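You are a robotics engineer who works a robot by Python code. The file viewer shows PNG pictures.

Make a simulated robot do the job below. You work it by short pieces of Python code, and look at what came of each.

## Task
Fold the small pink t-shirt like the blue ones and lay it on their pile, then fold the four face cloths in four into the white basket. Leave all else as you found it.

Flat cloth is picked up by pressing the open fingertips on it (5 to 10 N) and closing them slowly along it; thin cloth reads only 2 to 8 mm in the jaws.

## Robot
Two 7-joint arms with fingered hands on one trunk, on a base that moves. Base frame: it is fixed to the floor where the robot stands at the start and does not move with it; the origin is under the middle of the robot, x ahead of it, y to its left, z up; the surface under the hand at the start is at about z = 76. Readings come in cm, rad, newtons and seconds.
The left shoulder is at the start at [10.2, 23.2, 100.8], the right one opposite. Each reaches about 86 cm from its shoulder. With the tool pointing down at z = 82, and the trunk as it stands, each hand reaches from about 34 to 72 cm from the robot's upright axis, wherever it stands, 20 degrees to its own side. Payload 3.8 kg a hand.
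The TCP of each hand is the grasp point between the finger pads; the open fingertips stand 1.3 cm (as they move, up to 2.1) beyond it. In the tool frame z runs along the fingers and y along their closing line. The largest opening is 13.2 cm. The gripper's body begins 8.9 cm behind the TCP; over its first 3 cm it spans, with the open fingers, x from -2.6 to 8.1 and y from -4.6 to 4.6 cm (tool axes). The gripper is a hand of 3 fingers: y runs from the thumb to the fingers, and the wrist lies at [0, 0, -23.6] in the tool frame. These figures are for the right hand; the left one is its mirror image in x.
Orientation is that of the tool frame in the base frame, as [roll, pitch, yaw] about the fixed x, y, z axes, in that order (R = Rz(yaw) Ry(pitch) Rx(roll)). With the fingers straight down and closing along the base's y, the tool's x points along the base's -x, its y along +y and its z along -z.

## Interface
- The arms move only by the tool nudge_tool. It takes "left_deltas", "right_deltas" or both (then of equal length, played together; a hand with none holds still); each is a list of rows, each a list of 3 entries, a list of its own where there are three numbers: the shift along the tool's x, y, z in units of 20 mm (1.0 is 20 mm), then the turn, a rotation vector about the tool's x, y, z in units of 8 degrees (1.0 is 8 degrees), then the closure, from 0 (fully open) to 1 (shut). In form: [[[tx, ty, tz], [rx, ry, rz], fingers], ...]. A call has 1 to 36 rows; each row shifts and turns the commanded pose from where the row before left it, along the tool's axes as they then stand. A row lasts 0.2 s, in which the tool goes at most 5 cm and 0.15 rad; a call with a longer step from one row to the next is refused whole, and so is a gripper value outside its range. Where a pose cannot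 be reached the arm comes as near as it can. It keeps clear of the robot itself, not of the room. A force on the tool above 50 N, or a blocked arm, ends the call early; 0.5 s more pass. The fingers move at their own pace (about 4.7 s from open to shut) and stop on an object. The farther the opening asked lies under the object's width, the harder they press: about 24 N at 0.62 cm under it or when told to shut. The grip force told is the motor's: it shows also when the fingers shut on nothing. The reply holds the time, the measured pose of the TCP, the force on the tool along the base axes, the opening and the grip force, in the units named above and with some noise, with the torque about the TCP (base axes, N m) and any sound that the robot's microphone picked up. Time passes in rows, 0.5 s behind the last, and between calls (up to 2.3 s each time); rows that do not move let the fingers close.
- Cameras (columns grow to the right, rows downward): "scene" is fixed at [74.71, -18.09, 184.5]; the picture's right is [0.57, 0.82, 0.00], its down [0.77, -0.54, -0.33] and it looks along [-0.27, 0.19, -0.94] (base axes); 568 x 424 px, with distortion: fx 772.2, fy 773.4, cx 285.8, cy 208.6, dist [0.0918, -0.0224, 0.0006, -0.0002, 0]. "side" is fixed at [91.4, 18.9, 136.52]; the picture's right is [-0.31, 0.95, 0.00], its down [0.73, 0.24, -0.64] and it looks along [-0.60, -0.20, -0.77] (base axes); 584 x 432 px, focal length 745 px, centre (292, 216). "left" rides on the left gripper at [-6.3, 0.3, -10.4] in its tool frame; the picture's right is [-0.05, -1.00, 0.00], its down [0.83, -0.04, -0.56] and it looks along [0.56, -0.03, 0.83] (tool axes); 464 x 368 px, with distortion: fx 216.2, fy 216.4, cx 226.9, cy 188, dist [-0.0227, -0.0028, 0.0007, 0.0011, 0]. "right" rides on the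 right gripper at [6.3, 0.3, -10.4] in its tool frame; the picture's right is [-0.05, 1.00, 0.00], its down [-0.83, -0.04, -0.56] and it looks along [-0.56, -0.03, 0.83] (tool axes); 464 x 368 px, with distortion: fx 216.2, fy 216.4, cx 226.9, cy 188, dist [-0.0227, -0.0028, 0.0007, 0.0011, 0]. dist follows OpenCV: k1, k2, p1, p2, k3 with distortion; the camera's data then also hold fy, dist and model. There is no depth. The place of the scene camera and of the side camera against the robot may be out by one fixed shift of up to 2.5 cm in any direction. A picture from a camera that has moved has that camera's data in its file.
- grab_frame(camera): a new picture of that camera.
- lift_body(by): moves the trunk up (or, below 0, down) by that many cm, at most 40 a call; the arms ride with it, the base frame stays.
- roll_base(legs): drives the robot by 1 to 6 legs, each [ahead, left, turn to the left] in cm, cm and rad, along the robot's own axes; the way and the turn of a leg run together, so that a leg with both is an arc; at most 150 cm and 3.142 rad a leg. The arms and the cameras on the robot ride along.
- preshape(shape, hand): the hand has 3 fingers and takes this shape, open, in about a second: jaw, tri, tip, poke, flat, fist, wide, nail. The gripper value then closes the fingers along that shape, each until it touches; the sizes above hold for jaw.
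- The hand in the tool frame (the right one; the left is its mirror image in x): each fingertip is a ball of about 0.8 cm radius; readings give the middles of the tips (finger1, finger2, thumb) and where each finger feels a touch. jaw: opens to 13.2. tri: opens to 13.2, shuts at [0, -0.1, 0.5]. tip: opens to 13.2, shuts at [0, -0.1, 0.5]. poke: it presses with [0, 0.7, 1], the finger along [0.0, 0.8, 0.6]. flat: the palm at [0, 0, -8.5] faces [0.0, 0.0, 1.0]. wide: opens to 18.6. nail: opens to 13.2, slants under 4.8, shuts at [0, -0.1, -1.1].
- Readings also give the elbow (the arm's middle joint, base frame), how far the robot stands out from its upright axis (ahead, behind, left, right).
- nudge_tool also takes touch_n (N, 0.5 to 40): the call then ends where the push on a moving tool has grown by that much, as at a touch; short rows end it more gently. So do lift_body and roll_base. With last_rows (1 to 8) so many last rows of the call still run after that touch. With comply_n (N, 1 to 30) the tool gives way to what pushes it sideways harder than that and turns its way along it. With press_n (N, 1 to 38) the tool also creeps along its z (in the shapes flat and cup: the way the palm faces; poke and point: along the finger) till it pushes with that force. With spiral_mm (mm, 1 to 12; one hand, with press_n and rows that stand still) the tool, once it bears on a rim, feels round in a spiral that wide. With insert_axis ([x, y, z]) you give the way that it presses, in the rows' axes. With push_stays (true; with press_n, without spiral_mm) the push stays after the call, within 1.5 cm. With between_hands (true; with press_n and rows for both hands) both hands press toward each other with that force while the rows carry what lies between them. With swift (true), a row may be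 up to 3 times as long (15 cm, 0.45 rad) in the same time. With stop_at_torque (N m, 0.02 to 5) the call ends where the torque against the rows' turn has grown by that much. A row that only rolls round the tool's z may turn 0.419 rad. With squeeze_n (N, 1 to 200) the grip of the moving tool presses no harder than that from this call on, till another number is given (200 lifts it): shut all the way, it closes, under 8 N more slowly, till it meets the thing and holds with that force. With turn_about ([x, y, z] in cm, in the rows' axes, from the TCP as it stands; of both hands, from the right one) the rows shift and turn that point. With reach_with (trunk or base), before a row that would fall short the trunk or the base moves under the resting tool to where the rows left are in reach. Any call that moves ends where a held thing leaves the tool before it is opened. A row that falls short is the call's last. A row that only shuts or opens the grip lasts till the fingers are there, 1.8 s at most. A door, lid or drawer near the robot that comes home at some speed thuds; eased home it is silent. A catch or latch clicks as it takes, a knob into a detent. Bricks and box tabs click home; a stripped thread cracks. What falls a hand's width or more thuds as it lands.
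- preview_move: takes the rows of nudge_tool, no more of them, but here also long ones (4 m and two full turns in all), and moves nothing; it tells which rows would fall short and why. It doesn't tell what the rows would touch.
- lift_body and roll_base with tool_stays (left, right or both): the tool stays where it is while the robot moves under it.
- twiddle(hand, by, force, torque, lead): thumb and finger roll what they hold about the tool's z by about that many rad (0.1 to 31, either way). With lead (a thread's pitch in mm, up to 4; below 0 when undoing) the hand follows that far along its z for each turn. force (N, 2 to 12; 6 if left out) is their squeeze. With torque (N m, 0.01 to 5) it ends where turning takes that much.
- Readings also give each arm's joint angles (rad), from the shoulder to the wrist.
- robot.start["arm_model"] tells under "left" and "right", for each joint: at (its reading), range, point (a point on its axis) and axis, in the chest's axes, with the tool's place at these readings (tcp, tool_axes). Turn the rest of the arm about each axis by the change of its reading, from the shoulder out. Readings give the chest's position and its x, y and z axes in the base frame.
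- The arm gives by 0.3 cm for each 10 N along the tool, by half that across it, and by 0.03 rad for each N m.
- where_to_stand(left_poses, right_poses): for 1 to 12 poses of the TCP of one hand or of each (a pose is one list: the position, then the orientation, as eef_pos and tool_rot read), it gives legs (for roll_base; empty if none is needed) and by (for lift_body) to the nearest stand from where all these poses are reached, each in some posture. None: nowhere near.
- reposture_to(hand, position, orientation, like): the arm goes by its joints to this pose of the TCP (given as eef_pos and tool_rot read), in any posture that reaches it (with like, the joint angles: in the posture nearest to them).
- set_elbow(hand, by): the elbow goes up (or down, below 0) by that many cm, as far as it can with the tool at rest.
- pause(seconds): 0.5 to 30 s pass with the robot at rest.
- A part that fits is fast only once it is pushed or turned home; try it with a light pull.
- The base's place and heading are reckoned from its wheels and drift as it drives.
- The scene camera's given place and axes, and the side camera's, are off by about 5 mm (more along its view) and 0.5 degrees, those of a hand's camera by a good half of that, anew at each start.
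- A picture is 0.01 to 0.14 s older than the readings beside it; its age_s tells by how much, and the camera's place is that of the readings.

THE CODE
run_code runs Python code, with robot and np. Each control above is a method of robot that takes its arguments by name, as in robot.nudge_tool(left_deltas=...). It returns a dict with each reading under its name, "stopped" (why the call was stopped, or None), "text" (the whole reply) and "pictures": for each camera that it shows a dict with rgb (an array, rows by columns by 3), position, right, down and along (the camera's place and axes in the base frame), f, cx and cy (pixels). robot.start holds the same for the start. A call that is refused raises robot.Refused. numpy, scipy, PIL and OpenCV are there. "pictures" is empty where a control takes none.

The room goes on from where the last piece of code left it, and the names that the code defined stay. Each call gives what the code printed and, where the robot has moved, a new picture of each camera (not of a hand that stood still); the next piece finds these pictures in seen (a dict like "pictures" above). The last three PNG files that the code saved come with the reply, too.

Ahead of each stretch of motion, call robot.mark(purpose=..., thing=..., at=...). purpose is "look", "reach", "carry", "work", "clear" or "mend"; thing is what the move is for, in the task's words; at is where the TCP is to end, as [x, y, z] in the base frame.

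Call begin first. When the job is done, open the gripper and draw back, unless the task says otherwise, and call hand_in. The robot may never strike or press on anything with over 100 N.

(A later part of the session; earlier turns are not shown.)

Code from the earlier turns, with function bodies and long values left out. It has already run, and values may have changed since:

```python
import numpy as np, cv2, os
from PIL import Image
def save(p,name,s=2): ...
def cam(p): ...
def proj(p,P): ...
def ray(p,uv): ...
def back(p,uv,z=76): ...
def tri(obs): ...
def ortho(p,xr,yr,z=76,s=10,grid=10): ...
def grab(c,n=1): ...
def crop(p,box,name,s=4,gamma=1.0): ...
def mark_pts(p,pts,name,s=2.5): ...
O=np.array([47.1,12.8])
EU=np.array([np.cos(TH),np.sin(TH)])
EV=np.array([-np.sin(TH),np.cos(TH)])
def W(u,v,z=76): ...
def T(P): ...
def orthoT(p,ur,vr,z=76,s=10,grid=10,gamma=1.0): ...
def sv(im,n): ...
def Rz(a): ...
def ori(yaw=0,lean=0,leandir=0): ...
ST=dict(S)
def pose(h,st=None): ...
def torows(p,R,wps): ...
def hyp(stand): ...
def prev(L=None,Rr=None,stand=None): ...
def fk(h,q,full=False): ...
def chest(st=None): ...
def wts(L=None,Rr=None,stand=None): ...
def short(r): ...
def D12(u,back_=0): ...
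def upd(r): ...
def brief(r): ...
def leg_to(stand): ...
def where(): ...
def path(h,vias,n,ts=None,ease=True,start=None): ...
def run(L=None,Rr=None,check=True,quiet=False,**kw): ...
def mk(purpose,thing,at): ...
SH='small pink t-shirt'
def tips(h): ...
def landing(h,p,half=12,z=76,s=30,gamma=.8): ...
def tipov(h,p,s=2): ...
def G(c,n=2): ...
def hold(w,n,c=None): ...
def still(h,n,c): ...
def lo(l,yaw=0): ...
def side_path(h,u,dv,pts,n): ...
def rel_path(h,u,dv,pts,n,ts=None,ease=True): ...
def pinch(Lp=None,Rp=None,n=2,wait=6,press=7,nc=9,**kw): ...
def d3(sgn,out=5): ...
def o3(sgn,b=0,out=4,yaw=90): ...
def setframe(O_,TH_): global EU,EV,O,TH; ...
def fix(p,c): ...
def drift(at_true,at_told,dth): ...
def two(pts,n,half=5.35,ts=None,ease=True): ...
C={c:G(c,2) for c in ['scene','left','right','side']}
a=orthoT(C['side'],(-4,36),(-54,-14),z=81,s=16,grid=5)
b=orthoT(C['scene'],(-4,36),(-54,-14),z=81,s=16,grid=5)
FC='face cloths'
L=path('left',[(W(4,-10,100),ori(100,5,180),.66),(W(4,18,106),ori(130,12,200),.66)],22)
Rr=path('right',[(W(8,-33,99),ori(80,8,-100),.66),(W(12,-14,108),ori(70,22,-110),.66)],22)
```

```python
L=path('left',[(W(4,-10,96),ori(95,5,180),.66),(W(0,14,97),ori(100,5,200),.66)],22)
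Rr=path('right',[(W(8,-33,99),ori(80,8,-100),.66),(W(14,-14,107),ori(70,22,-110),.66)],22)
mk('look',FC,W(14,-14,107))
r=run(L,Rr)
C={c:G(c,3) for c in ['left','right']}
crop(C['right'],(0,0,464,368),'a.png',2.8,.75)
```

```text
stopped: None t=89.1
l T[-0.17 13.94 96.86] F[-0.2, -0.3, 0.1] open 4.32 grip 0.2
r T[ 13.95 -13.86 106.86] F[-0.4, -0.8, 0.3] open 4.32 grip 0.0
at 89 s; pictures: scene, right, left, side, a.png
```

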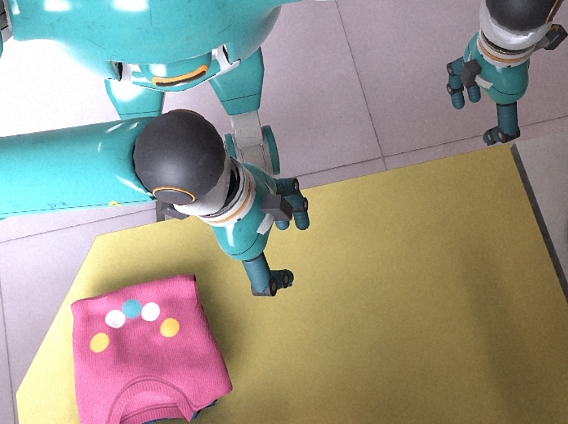

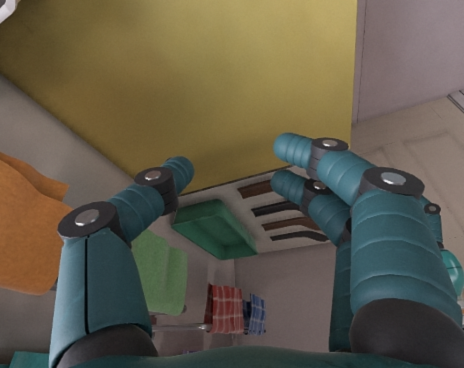

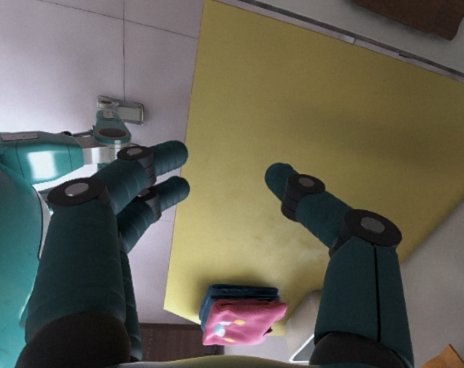

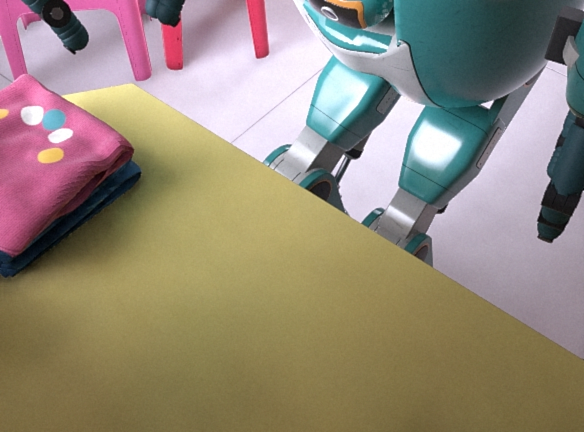

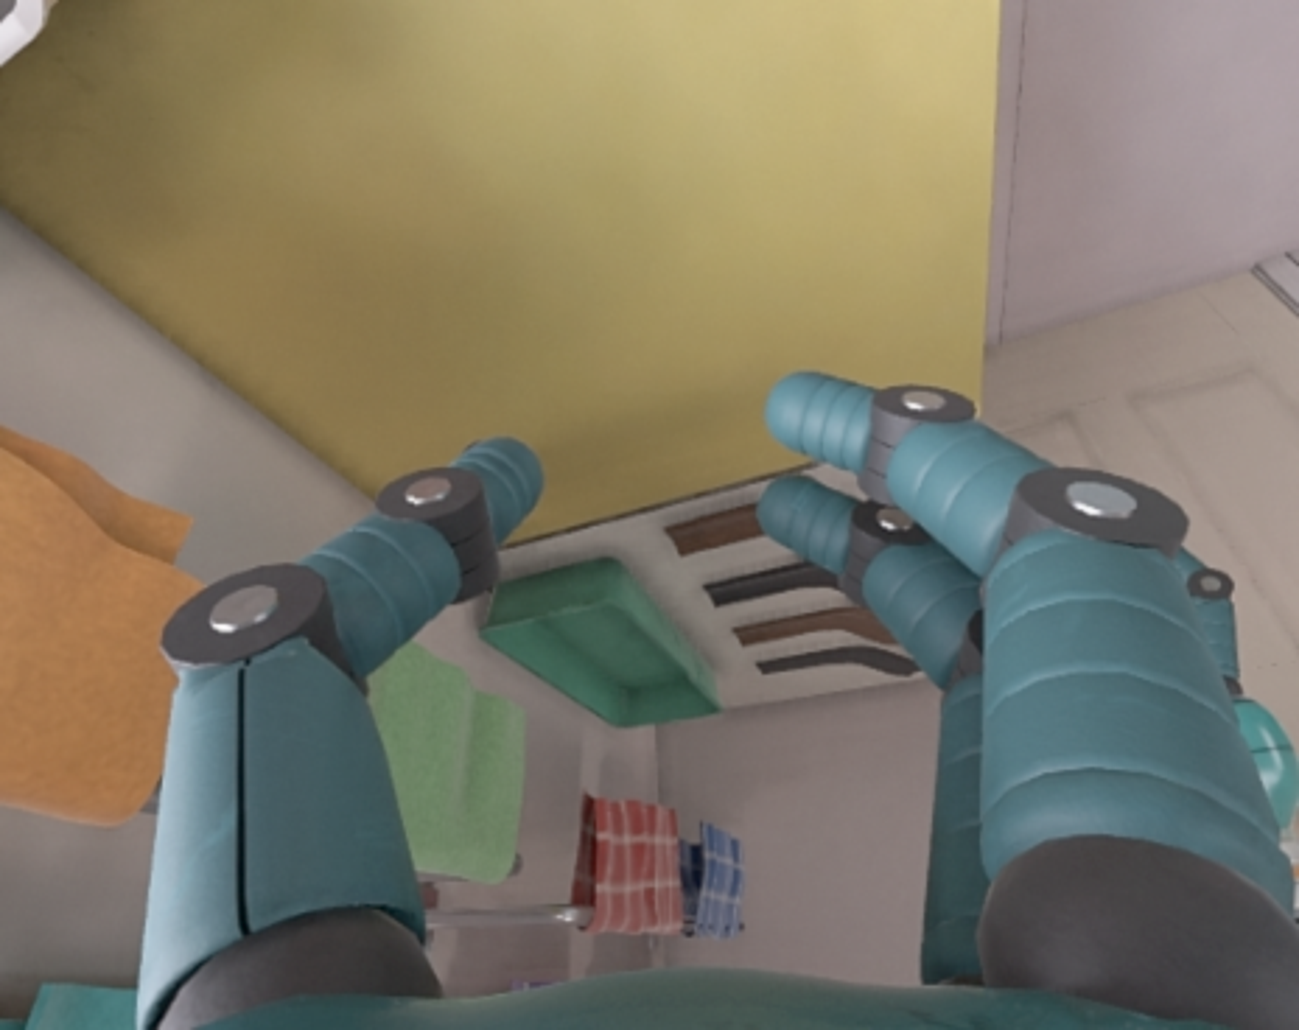

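```python
def wall(p,vr,zr,u=50,s=8,grid=10,gamma=.75):
    zs=np.arange(zr[1],zr[0],-1/s); vs=np.arange(vr[1],vr[0],-1/s)
    Z,V=np.meshgrid(zs,vs,indexing='ij')
    X=O[0]+u*EU[0]+V*EV[0]; Y=O[1]+u*EU[1]+V*EV[1]
    uv=proj(p,np.stack([X,Y,Z],-1)).astype(np.float32)
    im=cv2.remap(p['rgb'],uv[...,0],uv[...,1],cv2.INTER_CUBIC)
    im=np.ascontiguousarray(((im/255.)**gamma*255).astype(np.uint8)); ov=im.copy()
    for x in range(int(np.ceil(zr[0]/grid)*grid),int(zr[1])+1,grid):
        r=int(round((zr[1]-x)*s)); cv2.line(ov,(0,r),(im.shape[1],r),(255,255,255),1)
        for q in (im,ov): cv2.putText(q,str(x),(2,r-2),0,0.45,(0,255,0),1)
    for y in range(int(np.ceil(vr[0]/grid)*grid),int(vr[1])+1,grid):
        c=int(round((vr[1]-y)*s)); cv2.line(ov,(c,0),(c,im.shape[0]),(255,255,255),1)
        for q in (im,ov): cv2.putText(q,str(y),(c+2,12),0,0.45,(0,255,0),1)
    return cv2.addWeighted(im,0.75,ov,0.25,0)
LOOK1=C
sv(wall(C['right'],(-50,110),(70,150)),'a.png')
im=Image.fromarray(((C['right']['rgb']/255.)**.75*255).astype(np.uint8)).rotate(180).crop((150,0,464,240)); im.resize((im.width*4,im.height*4),Image.BICUBIC).save('b.png')
```

```text
at 89 s; pictures: a.png, b.png
```

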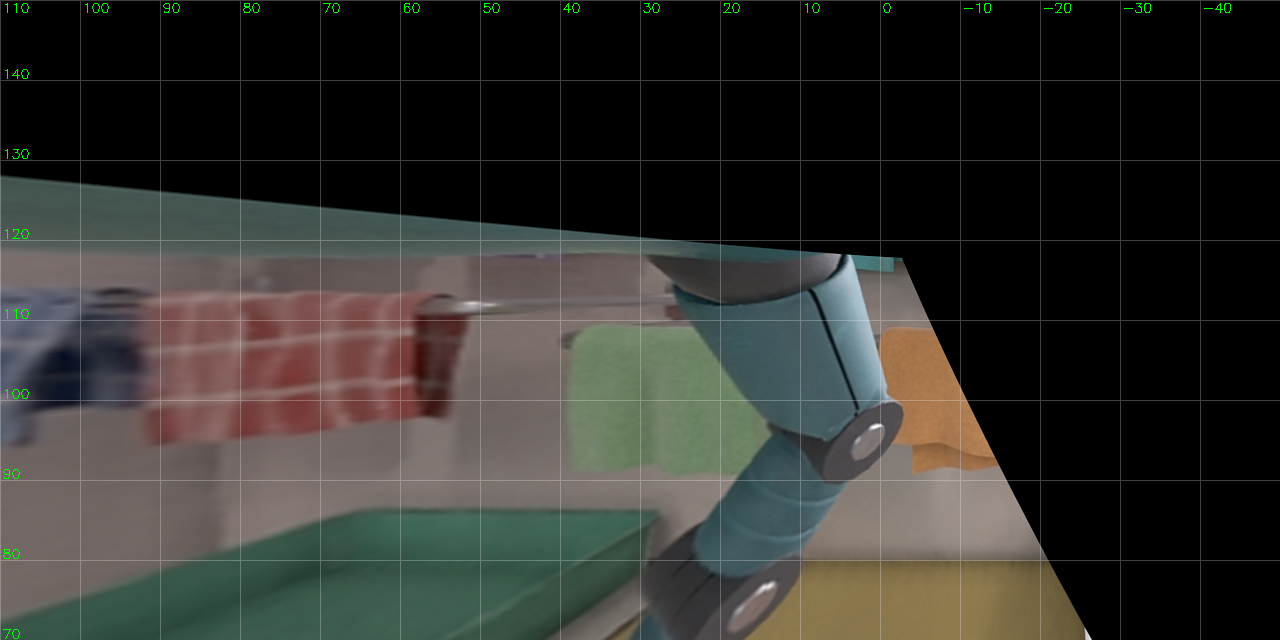

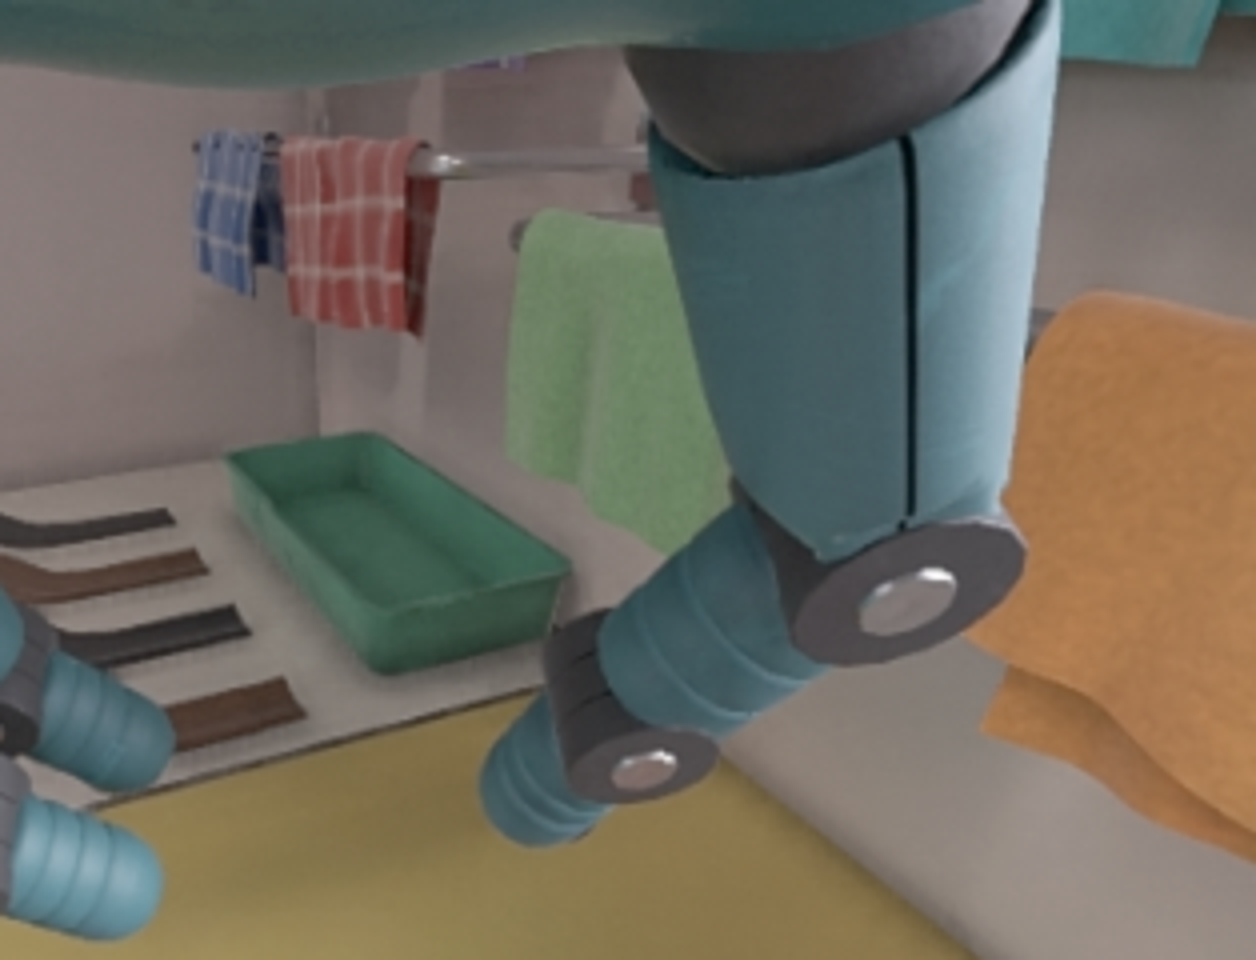

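```python
def fwd(az=0,el=0,roll=0):
    """tool pointing at the wall; az>0 to the left, el>0 up; roll 0 = thumb on top; roll>0 turns about tool z"""
    return Rz(np.radians(az))@ori(90,90+el,180)@Rz(np.radians(roll))
L=path('left',[(W(17,18,113),fwd(8,0),.55)],18)
Rr=path('right',[(W(20,-20,113),fwd(-4,0),.55)],18)
print(short(prev(L,Rr)))
mk('look',FC,W(20,-20,113))
r=run(L,Rr)
C={c:G(c,4) for c in ['left','right']}; LOOK2=C
sv(wall(C['right'],(-50,100),(70,165),u=47),'a.png'); sv(wall(C['left'],(-80,70),(70,165),u=47),'b.png')
print(ST['left_joint angles'],ST['right_joint angles'])
```

```text
[('l', 'None'), ('r', 'None')]
stopped: None t=93.2
l T[ 17.15  17.93 112.93] F[0.1, 0.0, 0.0] open 5.88 grip 0.0
r T[ 19.91 -20.11 113.01] F[-5.4, 4.0, 3.5] open 5.8 grip 0.0
[2.553, 2.288, -1.531, 2.426, -2.517, 0.935, 1.251] [2.789, 0.679, -1.632, 1.974, 0.649, -1.73, -1.255]
at 93 s; pictures: scene, right, left, side, a.png, b.png
```

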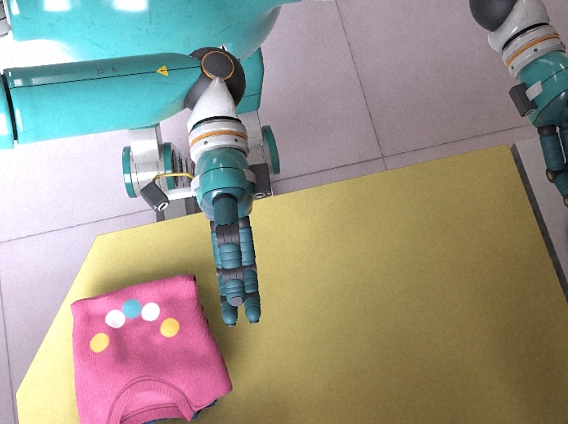

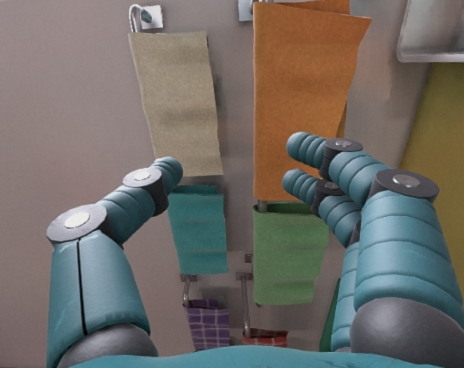

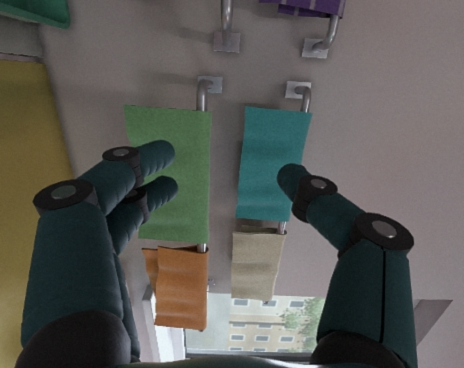

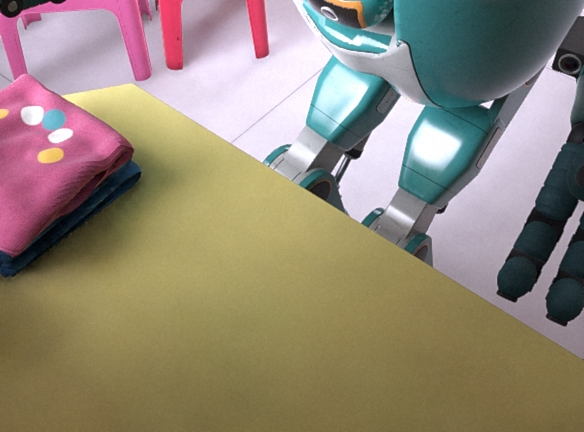

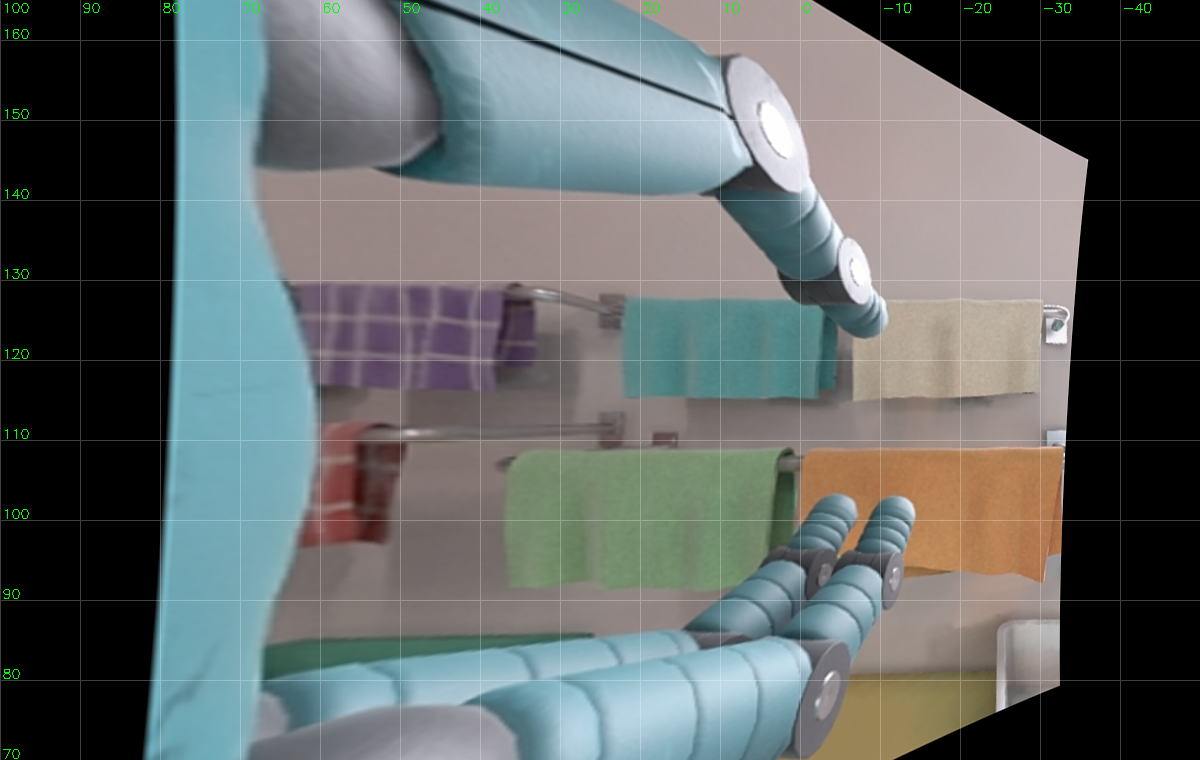

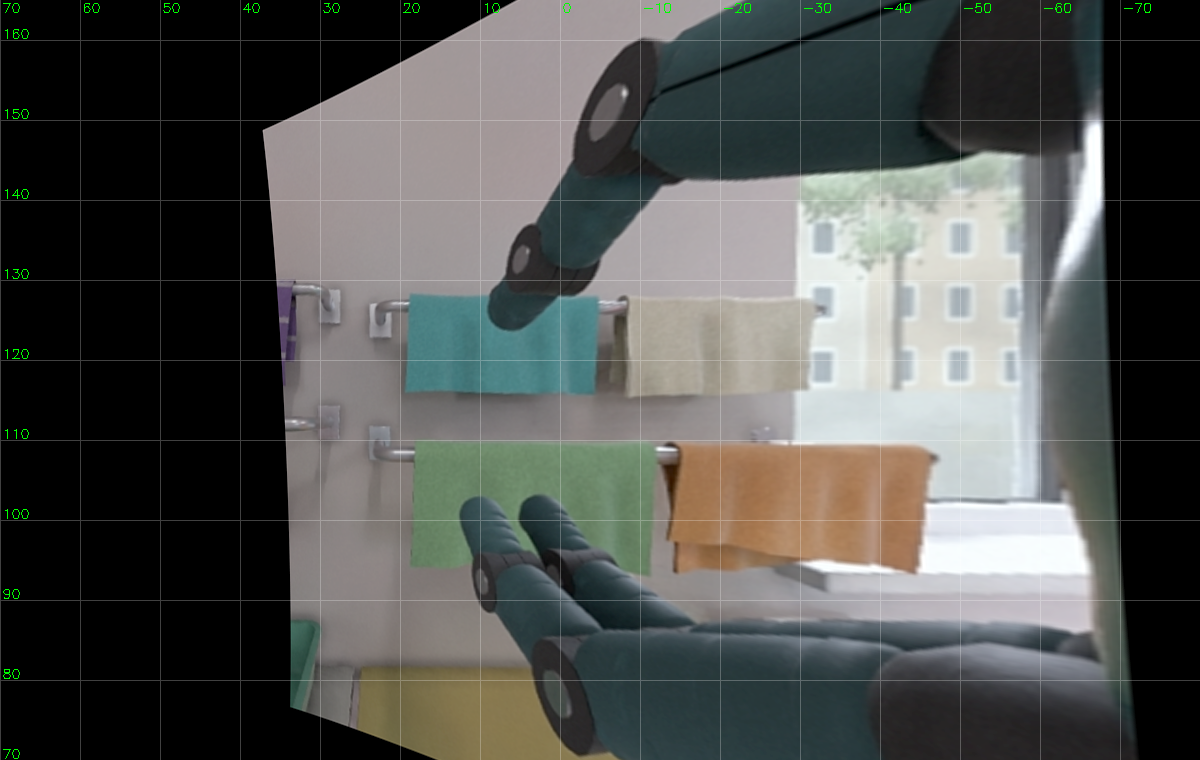

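```python
r=upd(robot.pause(seconds=0.5)); brief(r); print(r['right_elbow'],r['left_elbow'],r['right_ft_torque'])
C={c:G(c,6) for c in ['left','right']}; LOOK2=C
def gridcrop(p,box,name,s=5,gamma=.75,step=10):
    a=(p['rgb'][box[1]:box[3],box[0]:box[2]]/255.)**gamma*255
    im=cv2.resize(a.astype(np.uint8),None,fx=s,fy=s,interpolation=cv2.INTER_CUBIC); ov=im.copy()
    for x in range(-(-box[0]//step)*step,box[2],step):
        c=int((x-box[0]+.5)*s); cv2.line(ov,(c,0),(c,im.shape[0]),(255,255,255),1)
        for q in(im,ov): cv2.putText(q,str(x),(c+1,11),0,.4,(255,255,0),1)
    for y in range(-(-box[1]//step)*step,box[3],step):
        c=int((y-box[1]+.5)*s); cv2.line(ov,(0,c),(im.shape[1],c),(255,255,255),1)
        for q in(im,ov): cv2.putText(q,str(y),(1,c-1),0,.4,(255,255,0),1)
    sv(cv2.addWeighted(im,.85,ov,.15,0),name)
gridcrop(C['right'],(115,0,385,320),'a.png',4); gridcrop(C['left'],(110,65,330,345),'b.png',4.5)
```

```text
stopped: None t=93.7
l T[ 17.13  17.93 112.91] F[-0.2, -0.2, 0.1] open 5.88 grip 0.0
r T[ 19.92 -20.11 113.02] F[-5.3, 3.9, 3.7] open 5.8 grip 0.1
[26.9, -29.4, 120.48] [31.99, 54.28, 104.5] [0.19, 0.45, -0.19]
at 94 s; pictures: scene, side, a.png, b.png
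```

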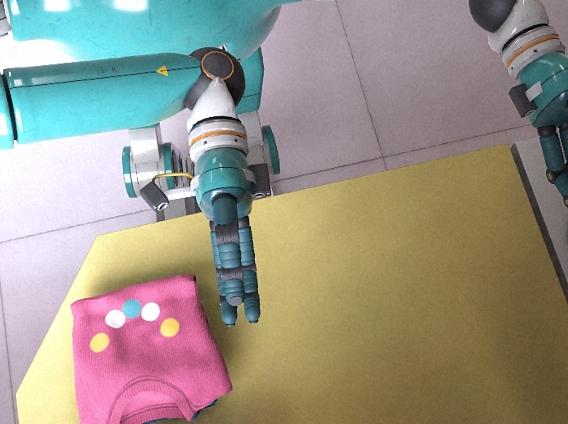

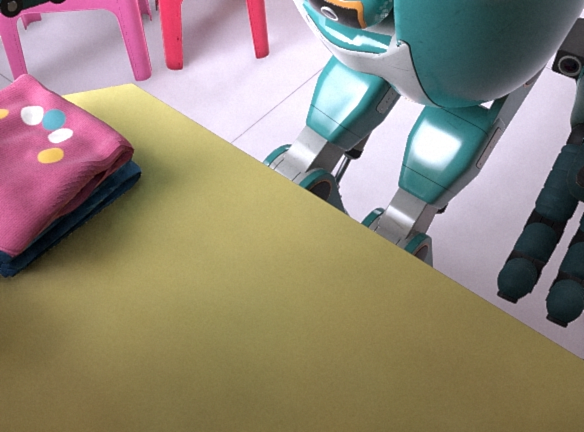

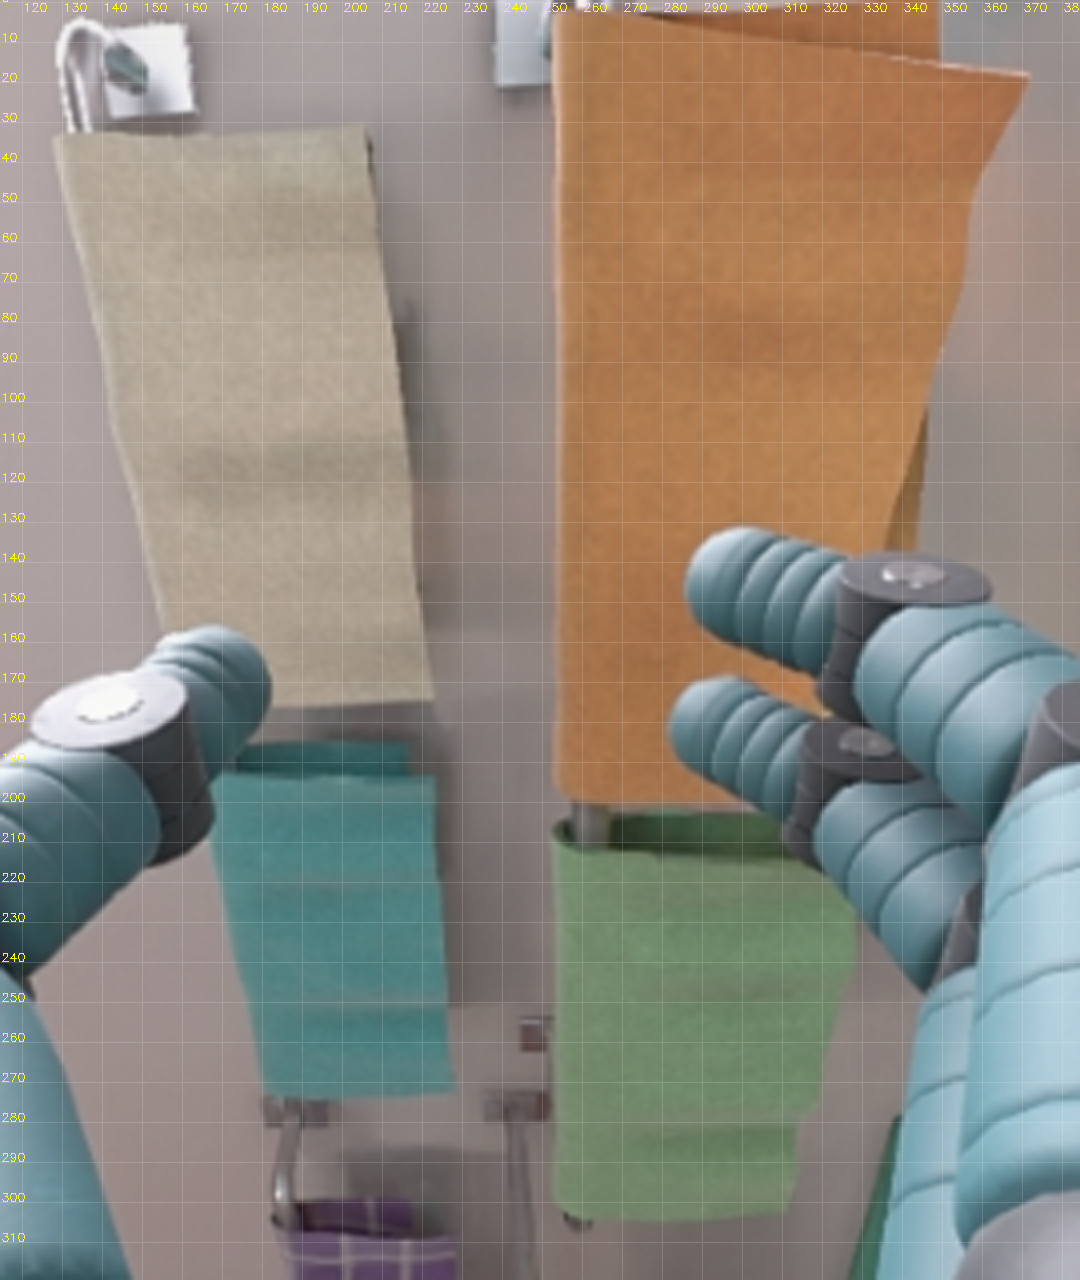

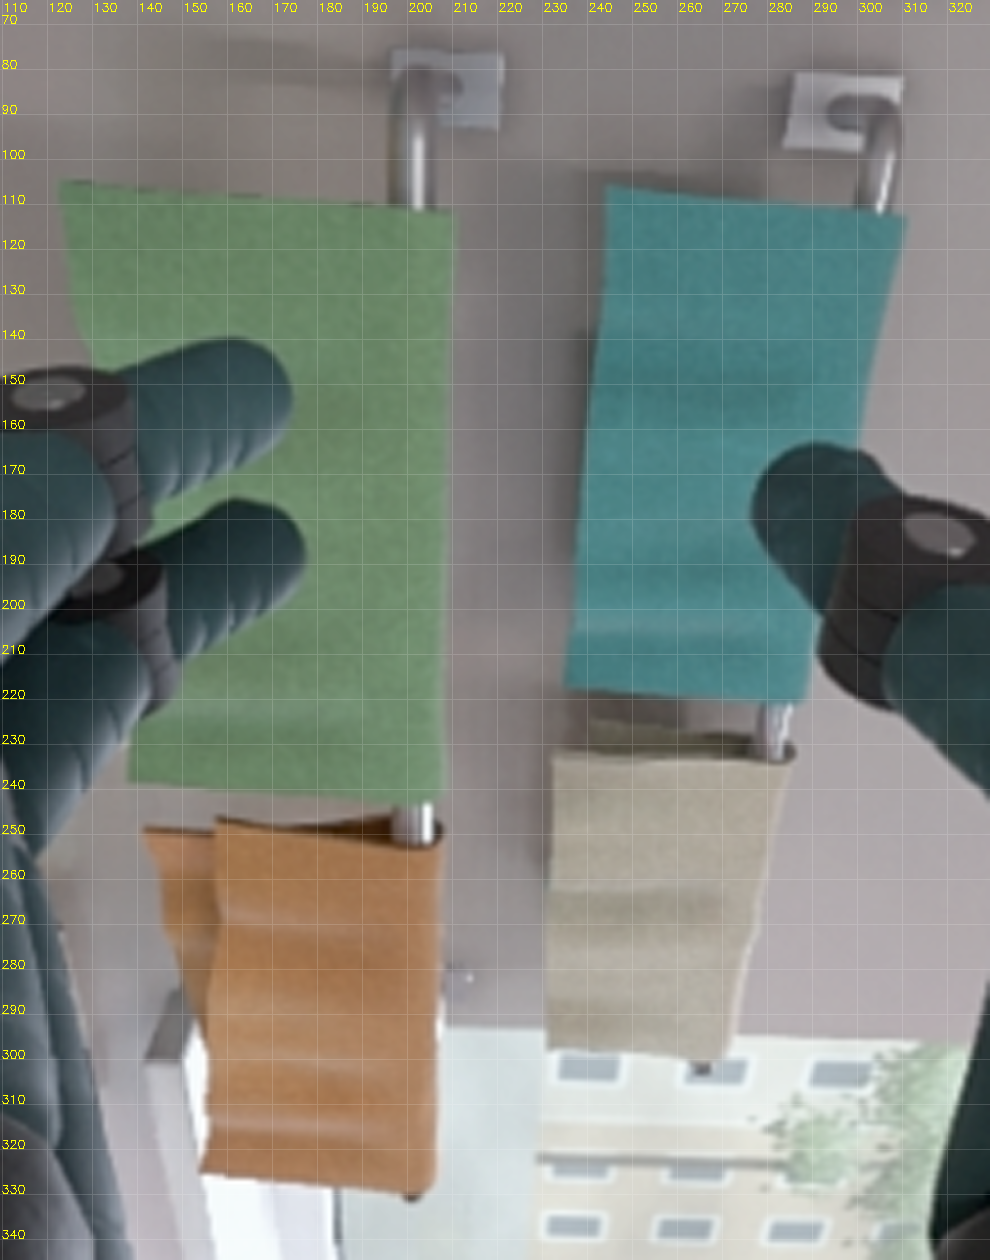

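```python
Rr_,Ll_=LOOK2['right'],LOOK2['left']
pts={'green botL':((309,302),(122.5,104.5)),'green topL':((251,303),(210.5,112)),'green topR':((250.5,210),(207.5,243)),
'orange botR':((369,18),(154,325)),'orange topR':((250,3),(205.5,329)),'orange topL':((250.5,198),(207.5,252)),
'teal botL':((225.5,272),(244,105.5)),'teal botR':((220.5,194),(235,217.5)),'teal topL':((179,273),(311,112.5)),'teal topR':((164,193),(288,220.5)),
'beige botR':((203,31),(231,297.5)),'beige botL':((220,174.5),(232.5,232.5)),'beige topR':((125,34),(271,300)),'beige topL':((155,176),(286,233.5)),
'mount up L':((187,277),(297,90)),'mount low L':((245.5,258),(209,84.5))}
for k,(a,b) in pts.items():
    X,e=tri([(Rr_,a),(Ll_,b)]); print(k,T(X),e)
sv(wall(Rr_,(-35,30),(85,135),u=35.5,s=16,grid=5),'a.png'); sv(wall(Ll_,(-35,30),(85,135),u=35.5,s=16,grid=5),'b.png')
```

```text
green botL [36.88 19.62 98.23] [0.36, 0.36]
green topL [ 36.71  19.2  110.45] [0.12, 0.12]
green topR [ 37.95  -4.3  110.32] [0.04, 0.04]
orange botR [ 37.37 -29.09  97.8 ] [0.05, 0.05]
orange topR [ 38.07 -31.02 110.19] [0.21, 0.21]
orange topL [ 38.04  -6.57 110.33] [0.03, 0.03]
teal botL [ 45.27  19.58 115.81] [0.09, 0.09]
teal botR [ 45.27  -3.2  115.62] [0.03, 0.03]
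teal topL [ 44.98  19.06 127.43] [0.06, 0.06]
teal topR [ 45.72  -3.68 127.16] [0.25, 0.25]
beige botR [ 46.06 -29.79 116.31] [0.03, 0.03]
beige botL [ 45.47  -7.37 115.38] [0.03, 0.03]
beige topR [ 45.88 -30.13 127.41] [0.07, 0.07]
beige topL [ 45.95  -7.49 127.81] [0.14, 0.14]
mount up L [ 46.56  22.43 125.5 ] [0.72, 0.72]
mount low L [ 52.19  22.55 109.8 ] [0.63, 0.63]
at 94 s; pictures: a.png, b.png
```

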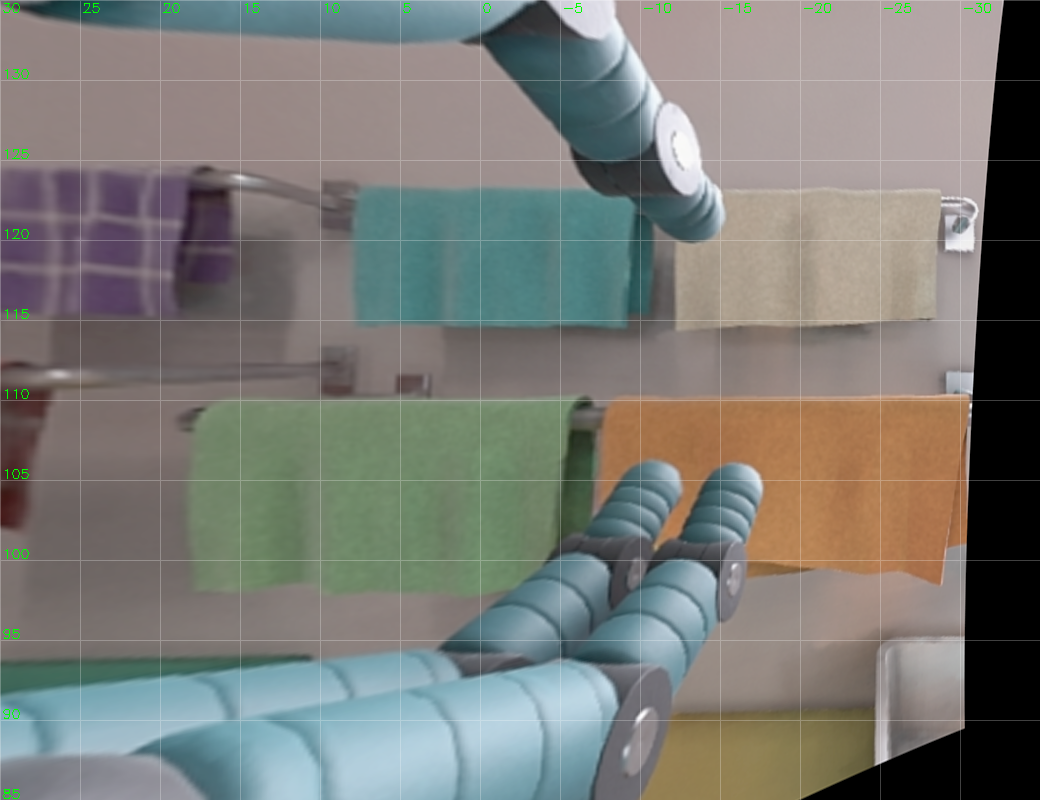

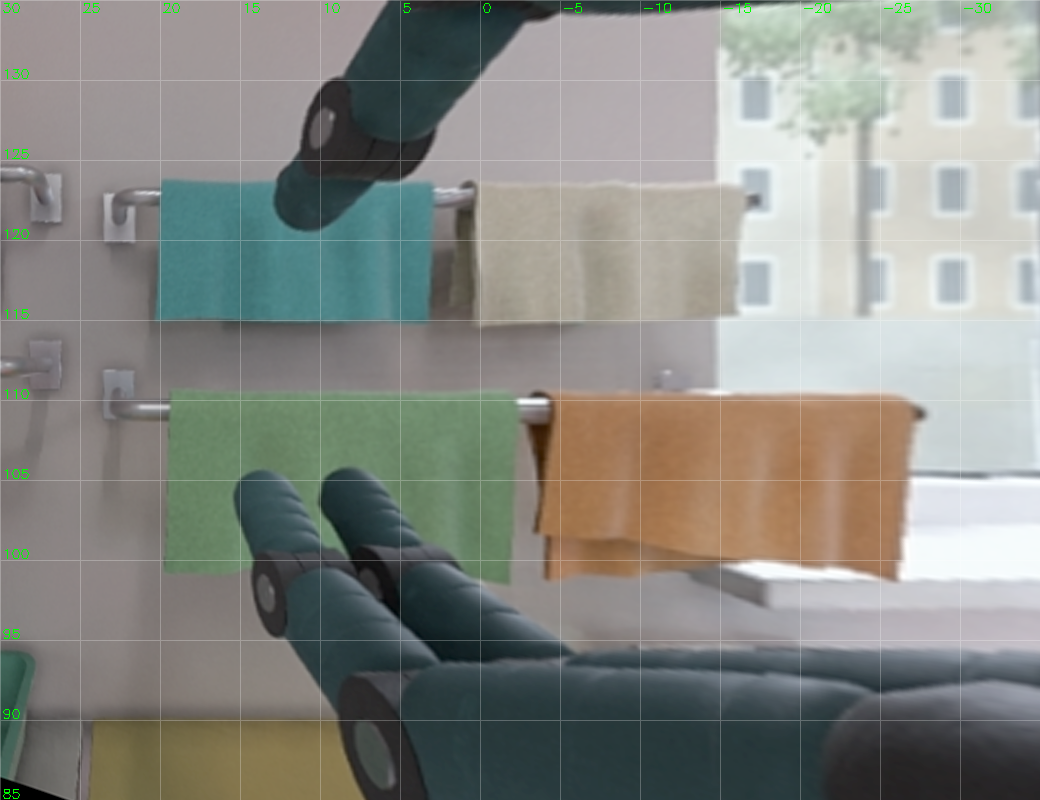

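```python
mk('reach','teal face cloth',W(46,0,127))
r=upd(robot.lift_body(by=19)); print(r['text'])
```

```text
t: 96.5
left_eef_pos: [69.67, 24.13, 131.66]
left_tool_rot: [-1.58, 0.001, -1.799]
left_wrist_force: [-0.2, -0.3, 0.2]
left_ft_torque: [0.01, 0.03, 0.07]
left_opening: 5.88
left_grip_force: 0.0
left_shape: jaw
left_fingertips: [[-1.12, 3.69, 0.49], [1.2, 3.71, 0.55], [0.02, -3.82, 0.43]]
left_joint angles: [1.525, 1.962, -1.143, 2.224, -2.705, 0.845, 1.539]
left_elbow: [29.9, 54.39, 130.19]
right_eef_pos: [58.73, -12.4, 131.61]
right_tool_rot: [-1.576, 0.002, -2.011]
right_wrist_force: [-4.6, 3.9, 4.1]
right_ft_torque: [0.21, 0.51, -0.22]
right_opening: 5.81
right_grip_force: 0.0
right_shape: jaw
right_fingertips: [[1.21, 3.7, 0.46], [-1.22, 3.68, 0.58], [-0.05, -3.8, 0.41]]
right_joint angles: [2.122, 0.574, -1.447, 1.756, 0.457, -1.593, -1.417]
right_elbow: [22.79, -28.31, 134.97]
trunk travel left (down, up): [-48.0, 0.1]
robot x, y, heading: [4.06, 6.53, -0.424]
stands out: [60.0, 28.0, 62.0, 31.0]
chest position: [2.65, 7.22, 118.23]
chest axes: [[0.9026, -0.4098, -0.1314], [0.4134, 0.9105, 0.0], [0.1197, -0.0544, 0.9913]]
at 97 s; pictures: scene, right, left, side
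```

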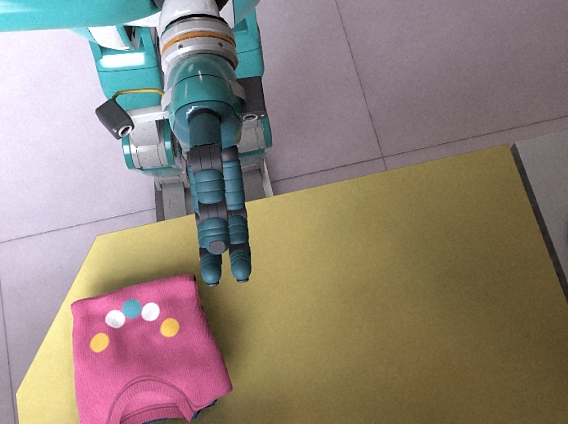

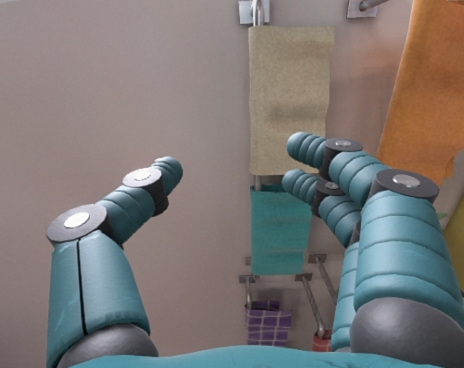

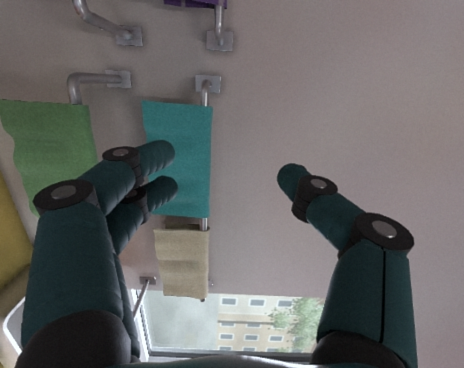

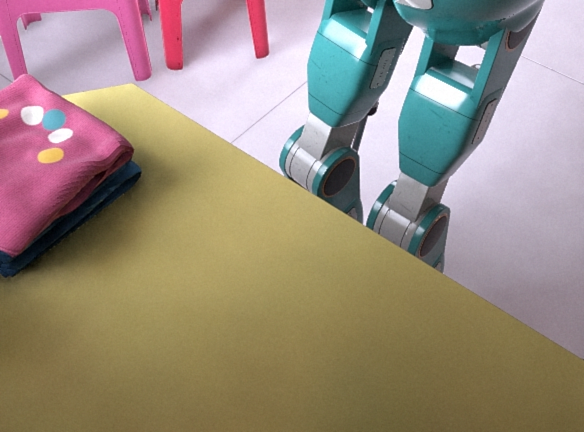

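```python
C={c:G(c,3) for c in ['left','right','scene','side']}; LOOK3=C
for a,b in [((141,152),(312,165)),((252,145),(408,228))]:
    X,e=tri([(C['scene'],a),(C['side'],b)]); print('knee',T(X),e)
print(where())
def oc(tilt): return ori(90,tilt,180)
def seq(vc,s,ur,zr,tilt,vl):
    d=8*s
    return [(W(28,vc+d,zr+8),oc(tilt+10),.7),(W(ur,vc+d,zr),oc(tilt),.7),(W(ur-3,vc+d,zr+7),oc(tilt+8),1),(W(29,vc+d,zr+6),oc(55),1),(W(27,vl+d,105),oc(45),1),(W(26,vl+d,88),oc(35),1),(W(16,vl+d,78.7),oc(32),1)]
for stand in [(-21,-6,0),(-23,-6,0),(-21,0,0),(-25,2,0),(-21,-12,0)]:
    for tilt in (35,45):
        for vc,vl in((8,5),(-18.7,-6)):
            r=prev(seq(vc,1,46,126.7,tilt,vl),seq(vc,-1,46,126.7,tilt,vl),stand); print(stand,tilt,vc,[(a,b[:75]) for a,b in short(r)])
```

```text
knee [-31.6  -33.    41.36] [0.66, 0.66]
knee [-26.61 -10.77  46.06] [1.32, 1.32]
(np.float64(-37.6), np.float64(-22.0), np.float64(-3.3))
(-21, -6, 0) 35 8 [('l', 'None'), ('r', 'row 2, 3 (row 2: the arm is stretched; short by 2.4 cm and 0.017 rad; anoth')]
(-21, -6, 0) 35 -18.7 [('l', 'row 2 (row 2: the arm is stretched; short by 1.3 cm and 0.017 rad; another '), ('r', 'None')]
(-21, -6, 0) 45 8 [('l', 'None'), ('r', 'None')]
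(-21, -6, 0) 45 -18.7 [('l', 'None'), ('r', 'None')]
(-23, -6, 0) 35 8 [('l', 'None'), ('r', 'row 2, 3 (row 2: the arm is stretched; short by 4.5 cm and 0.035 rad; anoth')]
(-23, -6, 0) 35 -18.7 [('l', 'row 2, 3 (row 2: the arm is stretched; short by 3.6 cm and 0.035 rad; anoth'), ('r', 'None')]
(-23, -6, 0) 45 8 [('l', 'None'), ('r', 'None')]
(-23, -6, 0) 45 -18.7 [('l', 'None'), ('r', 'None')]
(-21, 0, 0) 35 8 [('l', 'None'), ('r', 'None')]
(-21, 0, 0) 35 -18.7 [('l', 'row 2, 3 (row 2: the arm is stretched; short by 5.6 cm and 0.035 rad; anoth'), ('r', 'None')]
(-21, 0, 0) 45 8 [('l', 'None'), ('r', 'None')]
(-21, 0, 0) 45 -18.7 [('l', 'row 2 (row 2: the arm is stretched; short by 0.7 cm and 0.0 rad; another po'), ('r', 'None')]
(-25, 2, 0) 35 8 [('l', 'None'), ('r', 'row 2, 3 (row 2: the arm is stretched; short by 2.4 cm and 0.017 rad; anoth')]
(-25, 2, 0) 35 -18.7 [('l', 'row 2, 3, 4 (row 2: the arm is stretched; short by 11.9 cm and 0.105 rad; a'), ('r', 'None')]
(-25, 2, 0) 45 8 [('l', 'None'), ('r', 'None')]
(-25, 2, 0) 45 -18.7 [('l', 'row 2, 3 (row 2: the arm is stretched; short by 6.6 cm and 0.052 rad; anoth'), ('r', 'None')]
(-21, -12, 0) 35 8 [('l', 'None'), ('r', 'row 2, 3 (row 2: the arm is stretched; short by 6.8 cm and 0.052 rad; anoth')]
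(-21, -12, 0) 35 -18.7 [('l', 'None'), ('r', 'None')]
(-21, -12, 0) 45 8 [('l', 'None'), ('r', 'row 2, 3 (row 2: the arm is stretched; short by 1.9 cm and 0.017 rad; anoth')]
(-21, -12, 0) 45 -18.7 [('l', 'None'), ('r', 'None')]
at 97 s; pictures: scene, side
```

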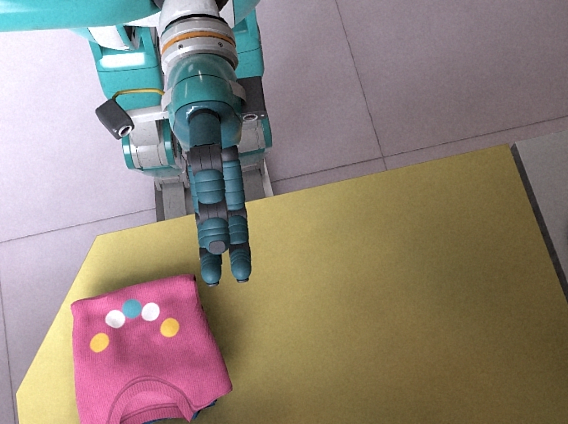

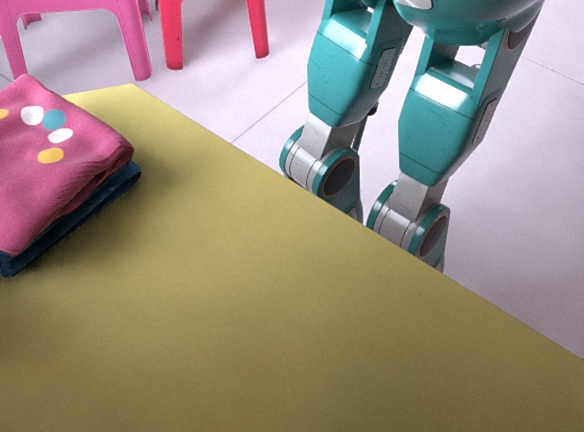

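```python
stand=(-21.3,-6,0); f=hyp(stand)
pl=f(W(36,16,134),oc(50)); pr=f(W(36,0,134),oc(50))
L=path('left',[(pl[0],pl[1],.64)],14); Rr=path('right',[(pr[0],pr[1],.64)],14)
mk('reach','teal face cloth',W(36,0,134))
r=run(L,Rr)
PRE={c:G(c,2) for c in ['left','right']}
lg=leg_to(stand); print(lg)
r=upd(robot.roll_base(legs=[lg])); brief(r); print(where(), r['right_ft_torque'],r['right_joint angles'])
```

```text
stopped: None t=99.9
l T[ 20.62  -3.29 134.28] F[0.2, 0.0, -0.3] open 4.76 grip 0.1
r T[ 19.68 -19.26 134.38] F[-2.5, 1.9, 2.6] open 4.76 grip 0.2
[15.8481854862087, 16.491175051262225, 0.05711342198682395]
stopped: None t=102.6
l T[ 35.81  16.03 134.29] F[0.0, -0.2, -0.1] open 4.76 grip 0.1
r T[ 35.73   0.02 134.39] F[-2.6, 1.8, 2.8] open 4.76 grip 0.2
(np.float64(-21.0), np.float64(-6.0), np.float64(-0.2)) [-0.1, 0.0, -0.07] [2.224, 0.473, -1.155, 1.173, 1.197, -1.6, -1.993]
at 103 s; pictures: scene, right, left, side
```

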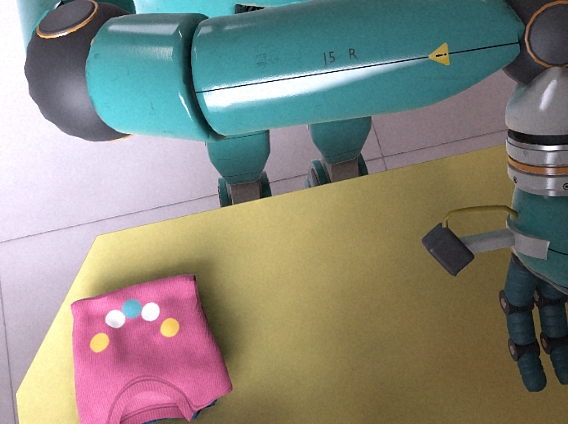

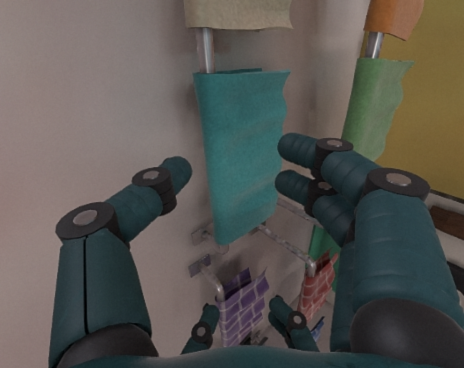

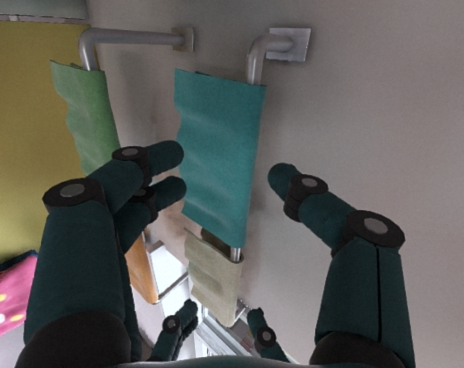

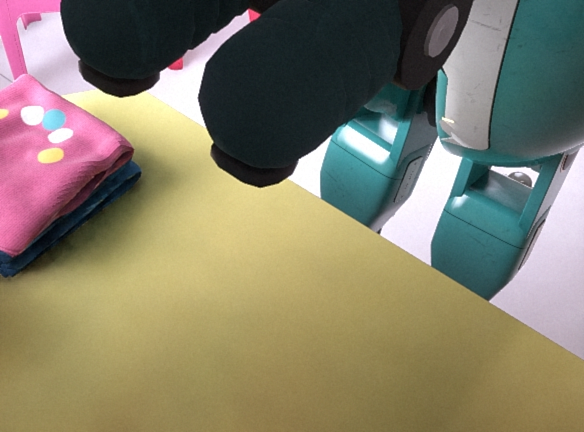

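```python
C={c:G(c,4) for c in ['left','right']}; LOOK4=C
gridcrop(C['right'],(170,10,310,270),'a.png',5,.6); gridcrop(C['left'],(160,20,320,280),'b.png',5,.6)
```

```text
at 103 s; pictures: a.png, b.png
```

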